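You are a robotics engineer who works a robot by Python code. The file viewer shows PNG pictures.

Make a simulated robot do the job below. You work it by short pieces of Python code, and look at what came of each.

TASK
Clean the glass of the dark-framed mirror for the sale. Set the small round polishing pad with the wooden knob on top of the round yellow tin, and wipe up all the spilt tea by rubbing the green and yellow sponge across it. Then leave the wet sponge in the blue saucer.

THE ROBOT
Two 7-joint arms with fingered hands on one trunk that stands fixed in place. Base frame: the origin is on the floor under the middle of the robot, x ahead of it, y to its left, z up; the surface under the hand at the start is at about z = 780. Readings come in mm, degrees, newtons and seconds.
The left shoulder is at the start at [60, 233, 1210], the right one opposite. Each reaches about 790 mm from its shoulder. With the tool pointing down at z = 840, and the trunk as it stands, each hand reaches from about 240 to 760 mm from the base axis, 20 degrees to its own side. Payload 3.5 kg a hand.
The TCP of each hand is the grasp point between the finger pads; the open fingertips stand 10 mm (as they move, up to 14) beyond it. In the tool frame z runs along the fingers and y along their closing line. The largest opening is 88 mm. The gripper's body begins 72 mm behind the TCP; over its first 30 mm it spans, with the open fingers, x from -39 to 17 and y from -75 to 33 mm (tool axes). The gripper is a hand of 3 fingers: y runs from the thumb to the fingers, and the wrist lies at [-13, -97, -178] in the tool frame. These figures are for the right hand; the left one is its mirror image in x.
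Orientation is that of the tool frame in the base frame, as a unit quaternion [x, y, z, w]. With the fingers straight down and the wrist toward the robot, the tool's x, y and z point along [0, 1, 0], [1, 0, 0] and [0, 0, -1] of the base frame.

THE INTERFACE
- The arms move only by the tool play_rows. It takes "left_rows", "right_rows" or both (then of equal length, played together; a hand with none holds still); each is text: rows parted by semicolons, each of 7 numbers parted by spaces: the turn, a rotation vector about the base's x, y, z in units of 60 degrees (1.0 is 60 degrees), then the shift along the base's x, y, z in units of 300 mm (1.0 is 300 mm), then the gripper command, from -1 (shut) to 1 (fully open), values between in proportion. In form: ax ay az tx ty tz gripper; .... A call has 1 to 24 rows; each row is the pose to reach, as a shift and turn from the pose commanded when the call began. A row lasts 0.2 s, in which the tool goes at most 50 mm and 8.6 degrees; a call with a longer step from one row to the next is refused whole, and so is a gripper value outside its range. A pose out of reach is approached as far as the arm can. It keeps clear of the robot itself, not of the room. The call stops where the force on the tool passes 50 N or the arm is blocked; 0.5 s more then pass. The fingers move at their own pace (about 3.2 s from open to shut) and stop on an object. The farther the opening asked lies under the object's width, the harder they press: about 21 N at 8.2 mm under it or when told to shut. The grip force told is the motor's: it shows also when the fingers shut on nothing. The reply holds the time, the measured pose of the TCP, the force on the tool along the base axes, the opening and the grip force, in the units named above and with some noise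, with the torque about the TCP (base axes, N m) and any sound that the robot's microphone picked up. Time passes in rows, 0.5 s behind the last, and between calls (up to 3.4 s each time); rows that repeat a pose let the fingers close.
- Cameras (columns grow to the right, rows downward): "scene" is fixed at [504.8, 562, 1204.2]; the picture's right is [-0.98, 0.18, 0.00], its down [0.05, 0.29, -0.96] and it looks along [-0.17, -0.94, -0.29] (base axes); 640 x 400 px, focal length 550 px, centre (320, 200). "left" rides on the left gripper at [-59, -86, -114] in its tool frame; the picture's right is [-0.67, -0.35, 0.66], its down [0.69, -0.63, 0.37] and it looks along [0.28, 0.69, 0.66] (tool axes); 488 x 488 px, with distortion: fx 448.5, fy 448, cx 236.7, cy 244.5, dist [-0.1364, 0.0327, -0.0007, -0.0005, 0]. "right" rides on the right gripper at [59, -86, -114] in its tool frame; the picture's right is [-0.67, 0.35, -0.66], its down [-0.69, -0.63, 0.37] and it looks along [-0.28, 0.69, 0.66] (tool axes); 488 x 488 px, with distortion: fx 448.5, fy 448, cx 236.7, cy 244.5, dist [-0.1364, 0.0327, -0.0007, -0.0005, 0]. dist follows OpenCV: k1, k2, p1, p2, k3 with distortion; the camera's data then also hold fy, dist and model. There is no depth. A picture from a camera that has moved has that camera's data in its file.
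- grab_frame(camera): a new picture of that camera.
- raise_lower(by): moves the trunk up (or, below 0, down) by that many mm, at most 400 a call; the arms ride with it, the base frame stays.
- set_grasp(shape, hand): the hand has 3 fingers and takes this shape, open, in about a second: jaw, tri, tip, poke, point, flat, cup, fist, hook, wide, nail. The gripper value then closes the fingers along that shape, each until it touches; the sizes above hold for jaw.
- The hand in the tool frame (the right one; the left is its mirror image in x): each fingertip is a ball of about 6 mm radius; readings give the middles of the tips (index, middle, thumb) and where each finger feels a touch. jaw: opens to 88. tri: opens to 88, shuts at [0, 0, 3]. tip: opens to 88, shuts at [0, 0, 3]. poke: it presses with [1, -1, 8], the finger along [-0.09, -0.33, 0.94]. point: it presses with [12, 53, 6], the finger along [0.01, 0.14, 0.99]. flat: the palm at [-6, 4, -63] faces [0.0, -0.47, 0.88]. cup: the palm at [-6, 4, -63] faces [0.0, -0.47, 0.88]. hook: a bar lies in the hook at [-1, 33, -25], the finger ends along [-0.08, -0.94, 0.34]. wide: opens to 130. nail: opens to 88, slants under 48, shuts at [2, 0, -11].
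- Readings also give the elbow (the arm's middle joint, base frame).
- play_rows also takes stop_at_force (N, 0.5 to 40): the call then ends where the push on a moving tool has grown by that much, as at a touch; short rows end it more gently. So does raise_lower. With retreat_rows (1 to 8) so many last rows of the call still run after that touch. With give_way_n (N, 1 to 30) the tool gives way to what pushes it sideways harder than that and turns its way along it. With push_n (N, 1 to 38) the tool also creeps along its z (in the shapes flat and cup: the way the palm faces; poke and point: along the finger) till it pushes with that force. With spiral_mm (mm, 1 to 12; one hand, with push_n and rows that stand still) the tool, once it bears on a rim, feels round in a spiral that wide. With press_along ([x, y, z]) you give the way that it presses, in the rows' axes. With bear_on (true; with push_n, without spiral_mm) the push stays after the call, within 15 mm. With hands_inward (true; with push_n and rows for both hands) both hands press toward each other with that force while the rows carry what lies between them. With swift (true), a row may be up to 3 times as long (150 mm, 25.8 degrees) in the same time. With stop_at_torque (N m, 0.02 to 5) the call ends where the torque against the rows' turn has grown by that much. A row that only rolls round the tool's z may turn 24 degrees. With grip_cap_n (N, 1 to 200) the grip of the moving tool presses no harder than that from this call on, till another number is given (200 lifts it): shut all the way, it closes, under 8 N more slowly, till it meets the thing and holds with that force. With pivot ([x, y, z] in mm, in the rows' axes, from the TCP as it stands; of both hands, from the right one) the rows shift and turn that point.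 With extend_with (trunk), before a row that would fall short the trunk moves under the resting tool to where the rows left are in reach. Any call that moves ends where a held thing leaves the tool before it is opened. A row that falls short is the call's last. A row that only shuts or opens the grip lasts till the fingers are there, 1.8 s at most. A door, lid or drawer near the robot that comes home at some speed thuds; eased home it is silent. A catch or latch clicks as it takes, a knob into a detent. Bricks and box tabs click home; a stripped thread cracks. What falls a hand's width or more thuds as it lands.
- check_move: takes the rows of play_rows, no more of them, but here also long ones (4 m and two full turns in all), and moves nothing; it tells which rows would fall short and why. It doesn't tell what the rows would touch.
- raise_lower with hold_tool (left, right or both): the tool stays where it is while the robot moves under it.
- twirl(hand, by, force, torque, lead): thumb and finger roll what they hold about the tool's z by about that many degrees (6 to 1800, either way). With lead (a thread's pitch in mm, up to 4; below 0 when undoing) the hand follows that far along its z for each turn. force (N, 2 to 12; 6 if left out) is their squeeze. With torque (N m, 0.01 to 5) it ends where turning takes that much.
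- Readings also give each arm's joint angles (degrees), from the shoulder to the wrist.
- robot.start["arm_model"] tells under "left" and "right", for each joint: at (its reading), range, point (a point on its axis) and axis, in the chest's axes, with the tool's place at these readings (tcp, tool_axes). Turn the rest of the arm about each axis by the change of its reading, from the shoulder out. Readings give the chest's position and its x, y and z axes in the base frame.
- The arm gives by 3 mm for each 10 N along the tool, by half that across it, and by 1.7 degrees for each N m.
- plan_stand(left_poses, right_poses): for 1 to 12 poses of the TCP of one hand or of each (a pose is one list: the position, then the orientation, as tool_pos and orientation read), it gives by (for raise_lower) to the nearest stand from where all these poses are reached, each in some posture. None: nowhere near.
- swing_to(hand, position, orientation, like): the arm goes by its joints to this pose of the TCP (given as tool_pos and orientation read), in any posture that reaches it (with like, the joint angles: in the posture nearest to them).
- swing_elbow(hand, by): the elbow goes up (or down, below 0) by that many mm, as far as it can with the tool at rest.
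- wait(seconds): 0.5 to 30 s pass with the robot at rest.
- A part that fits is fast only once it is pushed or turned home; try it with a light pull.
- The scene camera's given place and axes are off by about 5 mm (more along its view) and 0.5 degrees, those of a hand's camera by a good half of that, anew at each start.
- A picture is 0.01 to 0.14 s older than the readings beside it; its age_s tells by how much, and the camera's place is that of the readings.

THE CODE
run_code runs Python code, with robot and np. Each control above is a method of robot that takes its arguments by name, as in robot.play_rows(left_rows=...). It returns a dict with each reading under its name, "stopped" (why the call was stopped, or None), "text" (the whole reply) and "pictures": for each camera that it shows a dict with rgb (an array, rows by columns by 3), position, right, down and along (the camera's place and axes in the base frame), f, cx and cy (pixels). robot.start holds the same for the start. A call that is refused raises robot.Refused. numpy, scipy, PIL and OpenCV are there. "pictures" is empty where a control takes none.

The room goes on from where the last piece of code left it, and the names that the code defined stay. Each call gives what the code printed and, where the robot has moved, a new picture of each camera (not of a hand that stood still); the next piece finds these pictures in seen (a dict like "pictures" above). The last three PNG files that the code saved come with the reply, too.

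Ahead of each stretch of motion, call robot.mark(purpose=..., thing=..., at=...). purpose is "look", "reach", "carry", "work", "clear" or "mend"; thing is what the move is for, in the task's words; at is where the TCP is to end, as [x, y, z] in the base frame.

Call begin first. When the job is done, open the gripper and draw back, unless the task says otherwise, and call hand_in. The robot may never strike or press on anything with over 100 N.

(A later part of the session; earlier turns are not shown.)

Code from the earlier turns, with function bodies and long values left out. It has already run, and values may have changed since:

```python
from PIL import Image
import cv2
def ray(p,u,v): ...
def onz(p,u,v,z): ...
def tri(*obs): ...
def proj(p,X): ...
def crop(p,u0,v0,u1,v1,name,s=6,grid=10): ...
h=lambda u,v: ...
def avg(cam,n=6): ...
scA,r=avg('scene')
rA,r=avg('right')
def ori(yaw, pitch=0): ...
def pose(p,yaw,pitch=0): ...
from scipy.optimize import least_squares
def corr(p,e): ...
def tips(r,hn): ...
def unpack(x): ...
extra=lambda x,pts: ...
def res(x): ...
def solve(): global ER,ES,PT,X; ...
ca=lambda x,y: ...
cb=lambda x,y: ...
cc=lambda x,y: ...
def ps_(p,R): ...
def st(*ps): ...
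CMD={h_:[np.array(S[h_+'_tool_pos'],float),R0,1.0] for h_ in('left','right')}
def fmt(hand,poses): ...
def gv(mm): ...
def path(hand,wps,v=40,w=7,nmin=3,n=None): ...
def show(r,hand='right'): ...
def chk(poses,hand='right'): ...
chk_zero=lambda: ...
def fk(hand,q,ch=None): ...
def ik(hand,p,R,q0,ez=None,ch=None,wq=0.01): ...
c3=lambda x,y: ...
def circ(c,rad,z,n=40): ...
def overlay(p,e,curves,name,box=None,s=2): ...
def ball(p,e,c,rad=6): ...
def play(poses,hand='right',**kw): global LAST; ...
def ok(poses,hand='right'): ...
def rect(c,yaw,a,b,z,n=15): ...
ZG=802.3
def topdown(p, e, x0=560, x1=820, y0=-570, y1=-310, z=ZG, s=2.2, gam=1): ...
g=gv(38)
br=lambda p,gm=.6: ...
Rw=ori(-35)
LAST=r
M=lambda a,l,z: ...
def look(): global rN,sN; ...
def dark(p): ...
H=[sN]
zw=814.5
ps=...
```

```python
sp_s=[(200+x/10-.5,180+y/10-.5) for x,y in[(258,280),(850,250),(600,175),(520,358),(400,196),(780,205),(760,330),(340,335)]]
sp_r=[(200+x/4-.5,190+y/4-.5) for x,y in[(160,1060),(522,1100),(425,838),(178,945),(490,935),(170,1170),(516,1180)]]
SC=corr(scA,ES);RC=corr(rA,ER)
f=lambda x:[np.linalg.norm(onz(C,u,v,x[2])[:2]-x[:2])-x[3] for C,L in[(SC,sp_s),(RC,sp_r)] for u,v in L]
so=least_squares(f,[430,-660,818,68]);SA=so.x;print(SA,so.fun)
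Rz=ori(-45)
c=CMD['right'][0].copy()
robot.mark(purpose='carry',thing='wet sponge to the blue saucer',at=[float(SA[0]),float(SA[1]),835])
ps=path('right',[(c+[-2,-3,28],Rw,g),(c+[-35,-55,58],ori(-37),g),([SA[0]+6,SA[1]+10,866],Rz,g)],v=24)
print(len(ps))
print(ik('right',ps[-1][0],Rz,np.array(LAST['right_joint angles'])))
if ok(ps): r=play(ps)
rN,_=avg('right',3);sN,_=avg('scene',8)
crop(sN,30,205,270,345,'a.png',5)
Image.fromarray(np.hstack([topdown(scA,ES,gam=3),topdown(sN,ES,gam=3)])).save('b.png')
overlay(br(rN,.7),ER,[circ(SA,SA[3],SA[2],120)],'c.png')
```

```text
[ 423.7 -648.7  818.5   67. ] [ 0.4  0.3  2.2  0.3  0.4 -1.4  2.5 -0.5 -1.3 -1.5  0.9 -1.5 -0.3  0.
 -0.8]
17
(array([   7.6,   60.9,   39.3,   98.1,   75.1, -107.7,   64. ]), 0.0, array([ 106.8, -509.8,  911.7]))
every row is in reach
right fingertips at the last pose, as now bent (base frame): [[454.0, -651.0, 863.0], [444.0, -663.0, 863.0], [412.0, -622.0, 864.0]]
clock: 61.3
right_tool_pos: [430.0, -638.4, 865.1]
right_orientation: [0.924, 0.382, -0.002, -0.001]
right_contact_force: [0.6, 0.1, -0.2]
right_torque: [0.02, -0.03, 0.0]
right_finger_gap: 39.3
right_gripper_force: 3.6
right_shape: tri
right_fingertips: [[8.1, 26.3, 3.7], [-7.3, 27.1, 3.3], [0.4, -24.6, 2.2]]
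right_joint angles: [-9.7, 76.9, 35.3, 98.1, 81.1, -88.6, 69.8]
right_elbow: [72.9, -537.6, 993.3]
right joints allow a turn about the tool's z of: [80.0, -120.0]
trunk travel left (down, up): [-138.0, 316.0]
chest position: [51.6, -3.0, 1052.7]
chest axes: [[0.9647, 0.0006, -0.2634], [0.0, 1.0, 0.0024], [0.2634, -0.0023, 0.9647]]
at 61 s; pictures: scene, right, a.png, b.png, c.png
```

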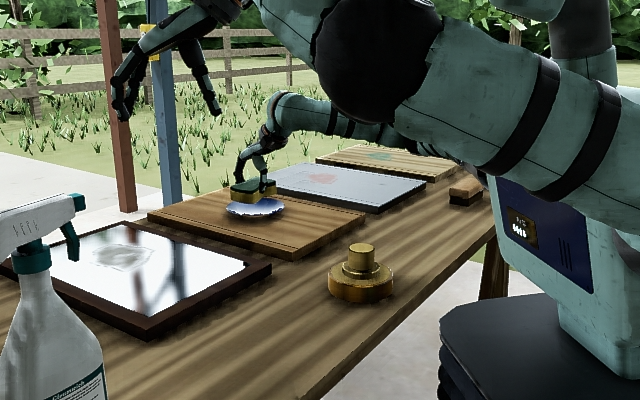

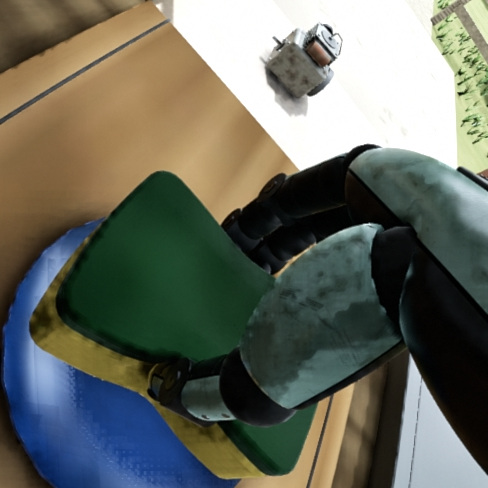

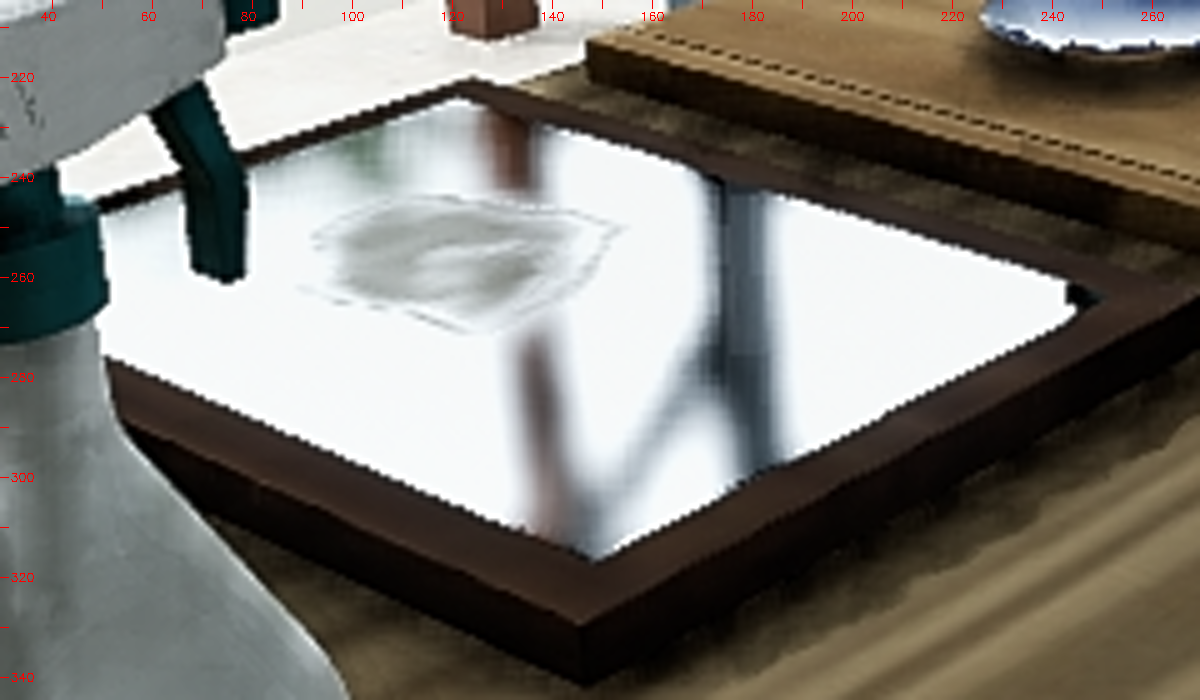

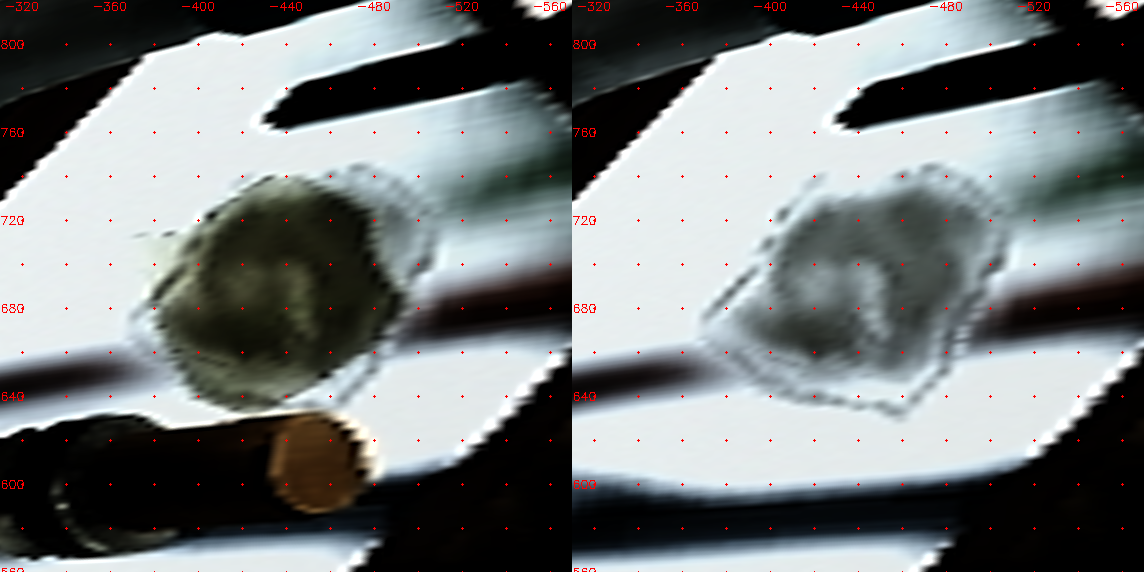

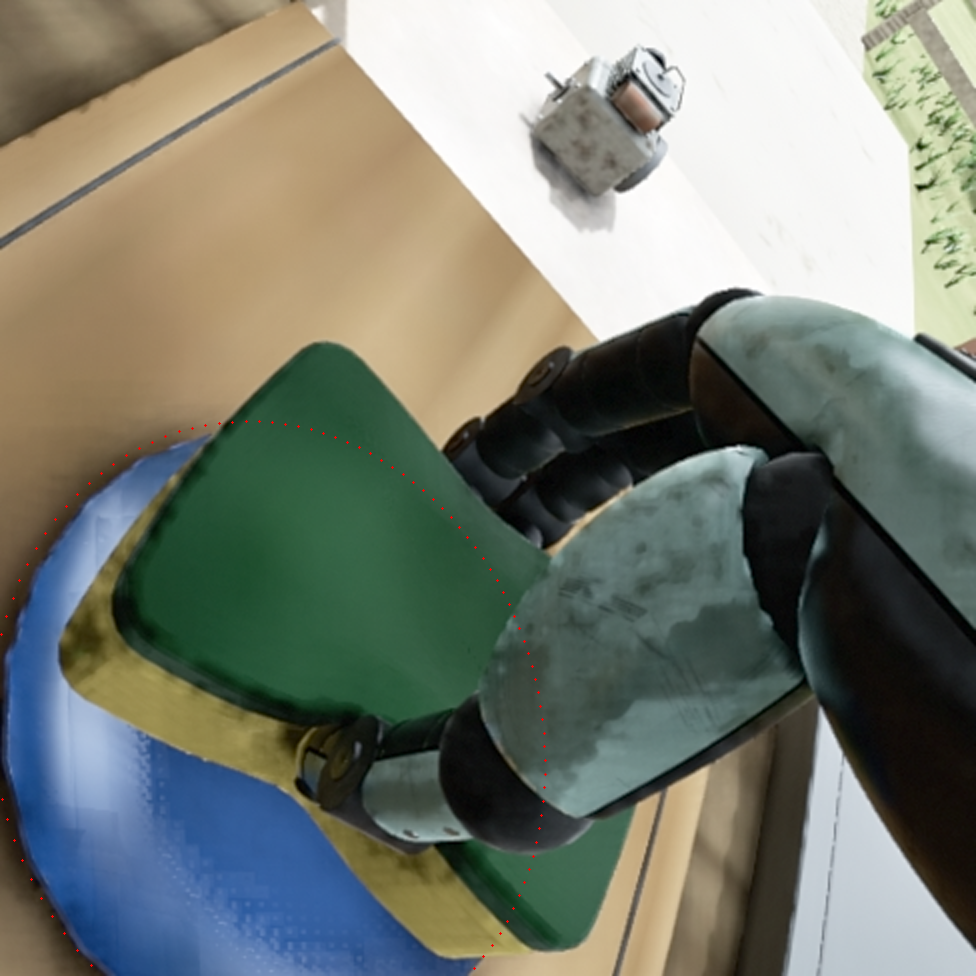

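```python
def chroma(p):
    im=np.array(p['rgb'],float);c=(im[...,0]+im[...,1])/2-im[...,2]
    return dict(p,rgb=np.repeat(np.clip(100+c*8,0,255)[...,None],3,2))
kw=dict(x0=480,x1=880,y0=-630,y1=-230,s=1.5)
Image.fromarray(np.hstack([topdown(chroma(scA),ES,**kw),topdown(chroma(sN),ES,**kw)])).save('a.png')
sp_r2=[h(x,y) for x,y in[(205,437),(140,457),(70,512),(22,605),(5,720),(22,860),(85,972)]]
RC2=corr(rN,ER)
f=lambda x:[np.linalg.norm(onz(C,u,v,x[2])[:2]-x[:2])-x[3] for C,L in[(SC,sp_s),(RC,sp_r),(RC2,sp_r2)] for u,v in L]
so=least_squares(f,SA);SA=so.x;print(SA,so.fun)
```

```text
[ 423.  -649.7  818.2   67. ] [ 1.1 -0.3  2.3  0.3  1.  -1.8  2.1 -0.  -1.  -1.7  1.9 -0.8  0.3 -0.1
 -1.3 -1.7 -0.6 -0.1 -0.9 -1.2  0.6  1.7]
at 61 s; pictures: a.png
```

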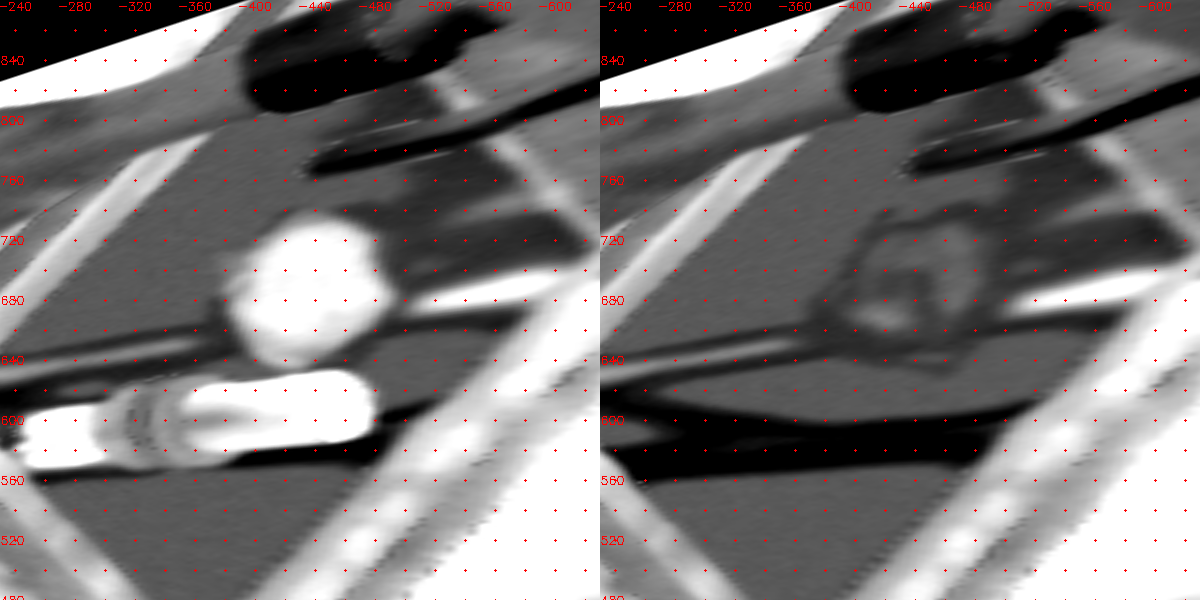

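```python
robot.mark(purpose='carry',thing='wet sponge to the blue saucer',at=[float(SA[0]),float(SA[1]),832])
ps=[([SA[0]+dx*.6,SA[1]+dx,z],Rz,g) for dx,z in[(7,862),(2,854),(0,845),(0,838),(0,834),(0,832)]]
if ok(ps): r=play(ps)
sN2,_=avg('scene',4);crop(br(sN2,.8),205,160,305,235,'a.png',10)
```

```text
every row is in reach
right fingertips at the last pose, as now bent (base frame): [[447.0, -662.0, 829.0], [437.0, -674.0, 829.0], [405.0, -632.0, 830.0]]
clock: 62.8
right_tool_pos: [424.8, -649.2, 832.8]
right_orientation: [0.923, 0.384, -0.002, 0.0]
right_contact_force: [0.1, 0.3, 1.0]
right_torque: [0.0, 0.0, 0.03]
right_finger_gap: 39.3
right_gripper_force: 3.6
right_shape: tri
right_fingertips: [[8.1, 26.3, 3.7], [-7.3, 27.1, 3.3], [0.4, -24.6, 2.2]]
right_joint angles: [-9.5, 73.2, 32.8, 96.4, 76.4, -83.8, 66.0]
right_elbow: [65.3, -534.3, 978.0]
right joints allow a turn about the tool's z of: [80.0, -110.0]
trunk travel left (down, up): [-138.0, 316.0]
chest position: [51.5, -2.8, 1052.8]
chest axes: [[0.9647, 0.0006, -0.2633], [0.0, 1.0, 0.0022], [0.2633, -0.0021, 0.9647]]
at 63 s; pictures: scene, right, a.png
```

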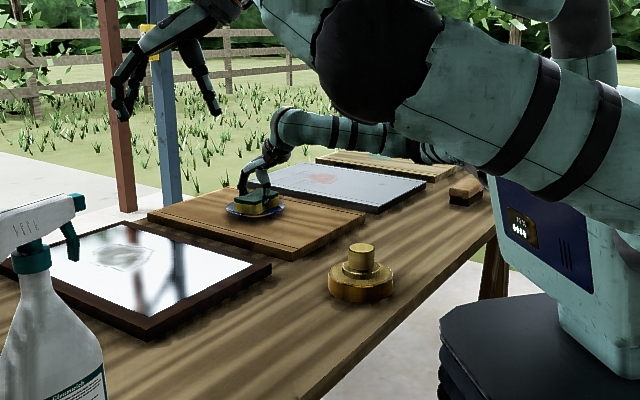

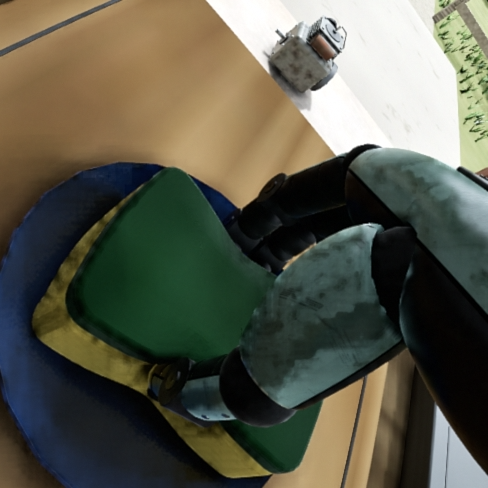

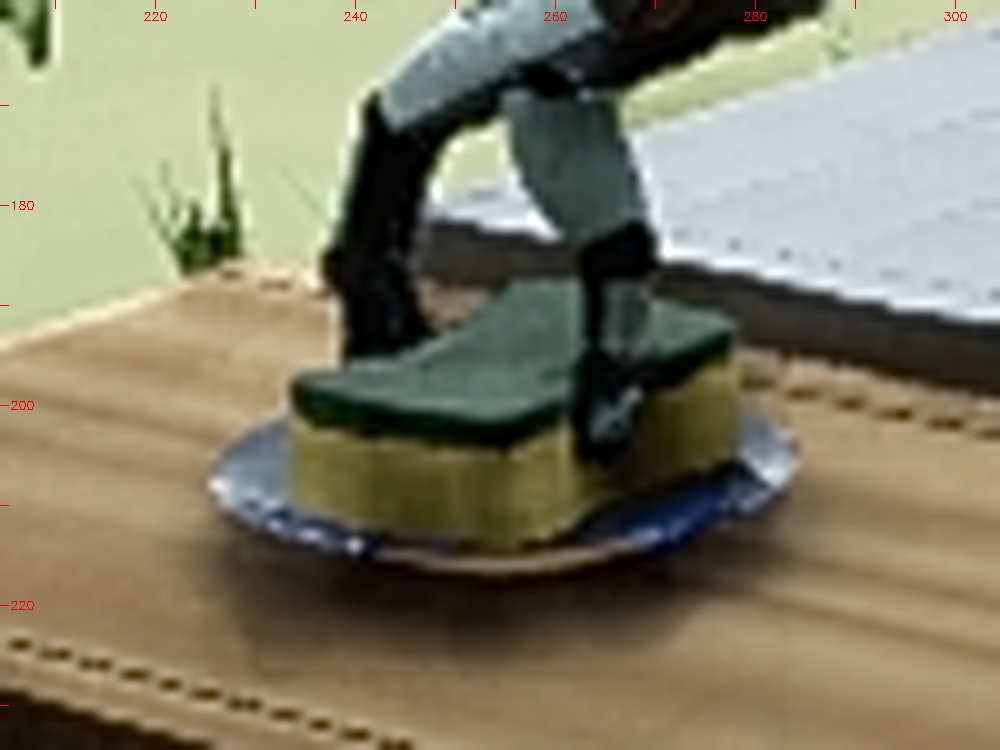

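```python
c=CMD['right'][0].copy();E=c+[-10,15,115]
robot.mark(purpose='clear',thing='wet sponge in the blue saucer',at=[float(v) for v in E])
r=play([(c,Rz,1)])
if r['right_finger_gap']>76:
    ps=path('right',[(c+[0,0,40],Rz,1),(E,Rz,1)],v=25)
    if ok(ps): r=play(ps)
sF,_=avg('scene',6)
crop(br(sF,.8),60,170,410,350,'a.png',4)
Image.fromarray(np.clip(np.abs(sF['rgb']-scA['rgb'])*3,0,255).astype(np.uint8)).resize((1280,800)).save('b.png')
```

```text
clock: 64.2
right_tool_pos: [424.7, -649.4, 832.4]
right_orientation: [0.924, 0.383, -0.003, 0.0]
right_contact_force: [0.1, 0.3, -0.1]
right_mean force: [0.37, -0.14, 0.76]
right_torque: [0.02, 0.01, 0.04]
right_finger_gap: 81.6
right_gripper_force: 0.1
right_shape: tri
right_fingertips: [[8.4, 50.3, 1.9], [-6.7, 50.1, 2.7], [0.2, -50.2, 1.4]]
right_joint angles: [-9.5, 73.2, 32.8, 96.5, 76.4, -83.8, 66.1]
right_elbow: [65.3, -534.3, 978.0]
right joints allow a turn about the tool's z of: [80.0, -110.0]
trunk travel left (down, up): [-138.0, 316.0]
chest position: [51.6, -3.0, 1052.7]
chest axes: [[0.9647, 0.0006, -0.2634], [0.0, 1.0, 0.0023], [0.2634, -0.0023, 0.9647]]
every row is in reach
right fingertips at the last pose, as now bent (base frame): [[454.0, -664.0, 945.0], [444.0, -675.0, 944.0], [378.0, -599.0, 946.0]]
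clock: 66.0
right_tool_pos: [413.5, -635.5, 946.0]
right_orientation: [0.924, 0.383, -0.002, 0.0]
right_contact_force: [-0.1, 0.0, -0.5]
right_torque: [0.01, 0.01, 0.0]
right_finger_gap: 81.6
right_gripper_force: 0.1
right_shape: tri
right_fingertips: [[8.4, 50.3, 1.9], [-6.7, 50.1, 2.7], [0.2, -50.2, 1.4]]
right_joint angles: [-15.3, 81.7, 50.1, 99.2, 93.2, -100.2, 72.1]
right_elbow: [63.9, -543.4, 1029.6]
right joints allow a turn about the tool's z of: [110.0, -100.0]
trunk travel left (down, up): [-138.0, 316.0]
chest position: [51.6, -2.9, 1052.7]
chest axes: [[0.9647, 0.0006, -0.2634], [0.0, 1.0, 0.0023], [0.2634, -0.0022, 0.9647]]
at 66 s; pictures: scene, right, a.png, b.png
```

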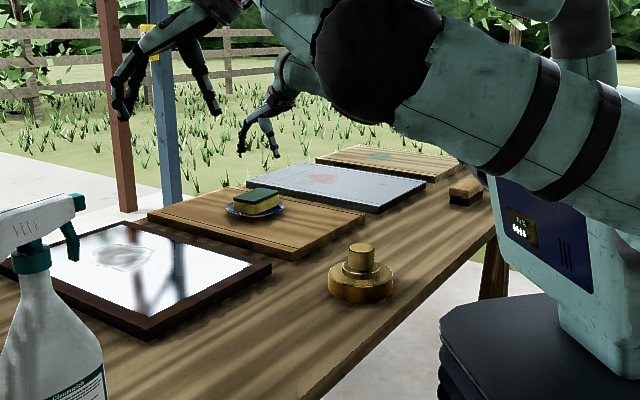

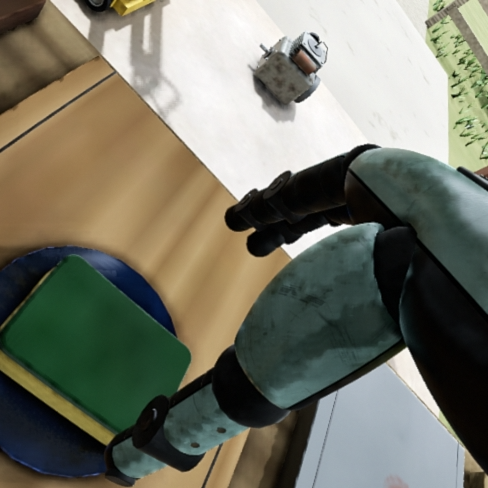

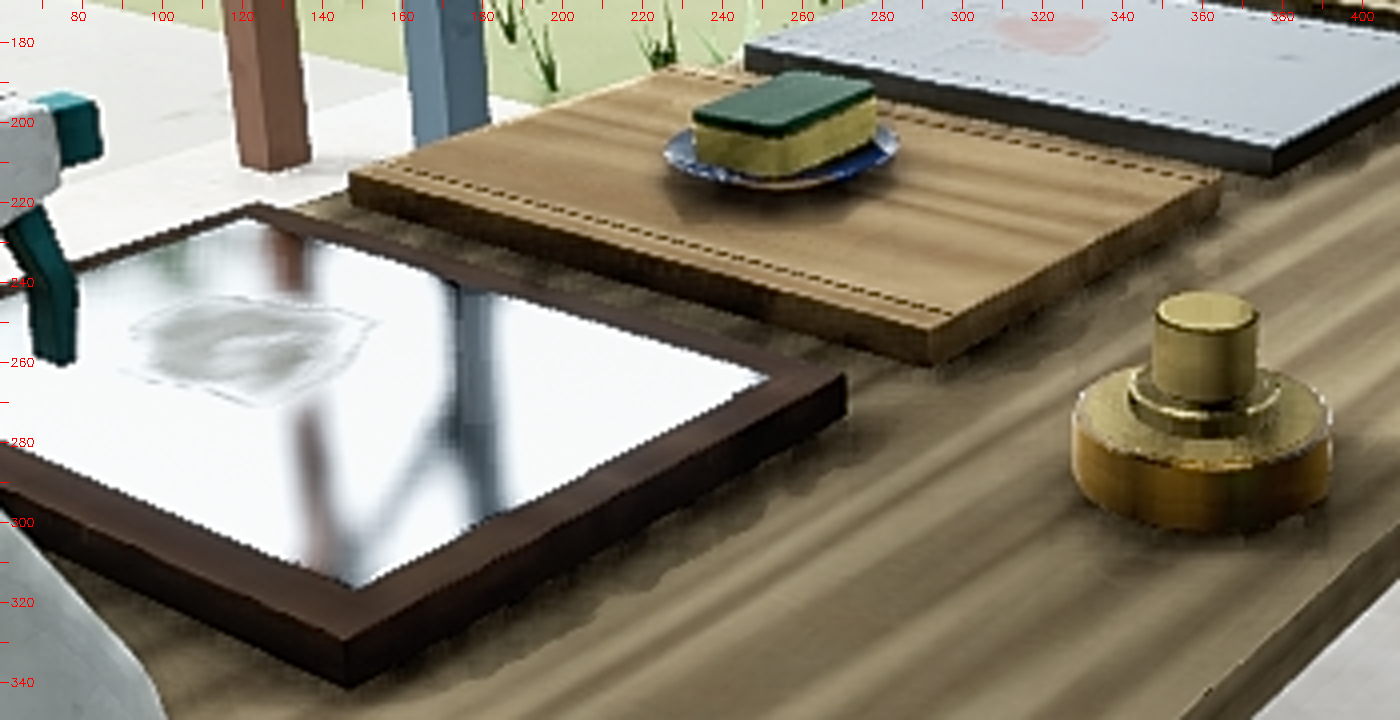

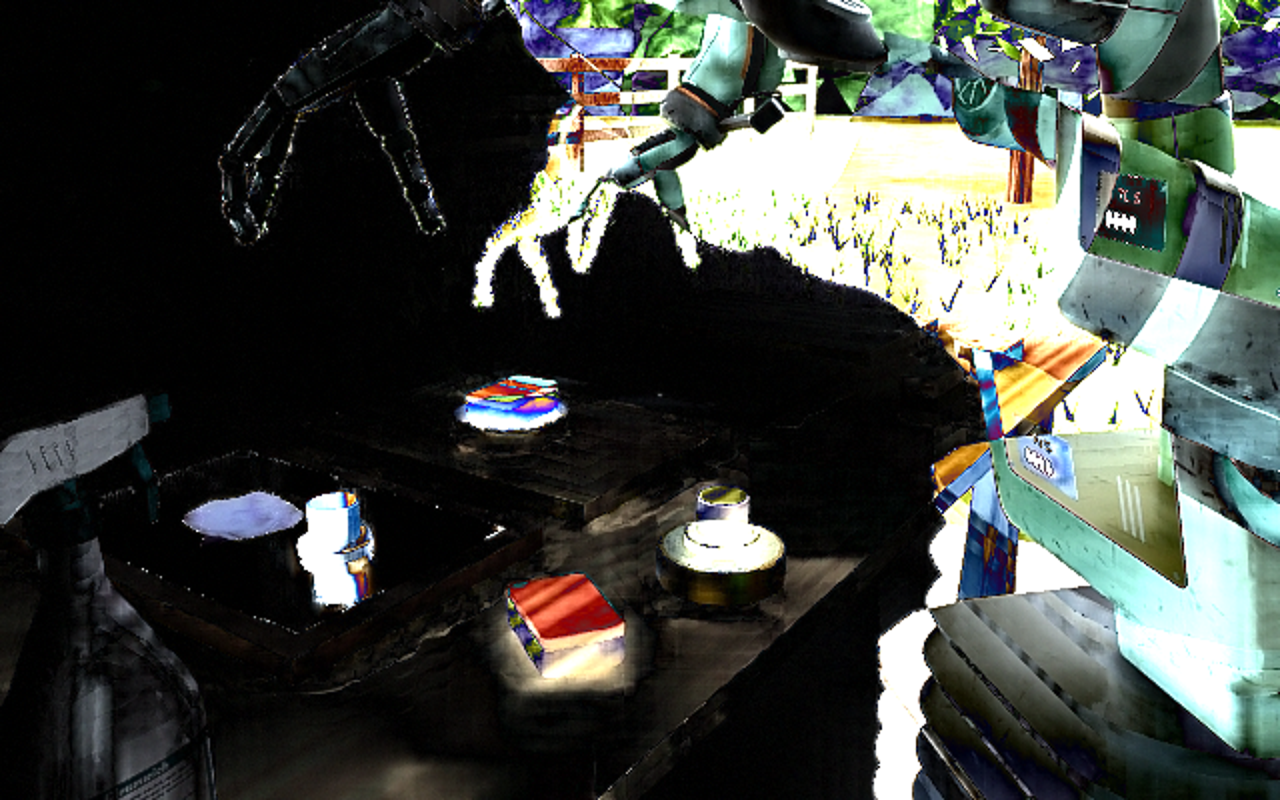

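Request:
hand_in()

```text
Handed in.
```

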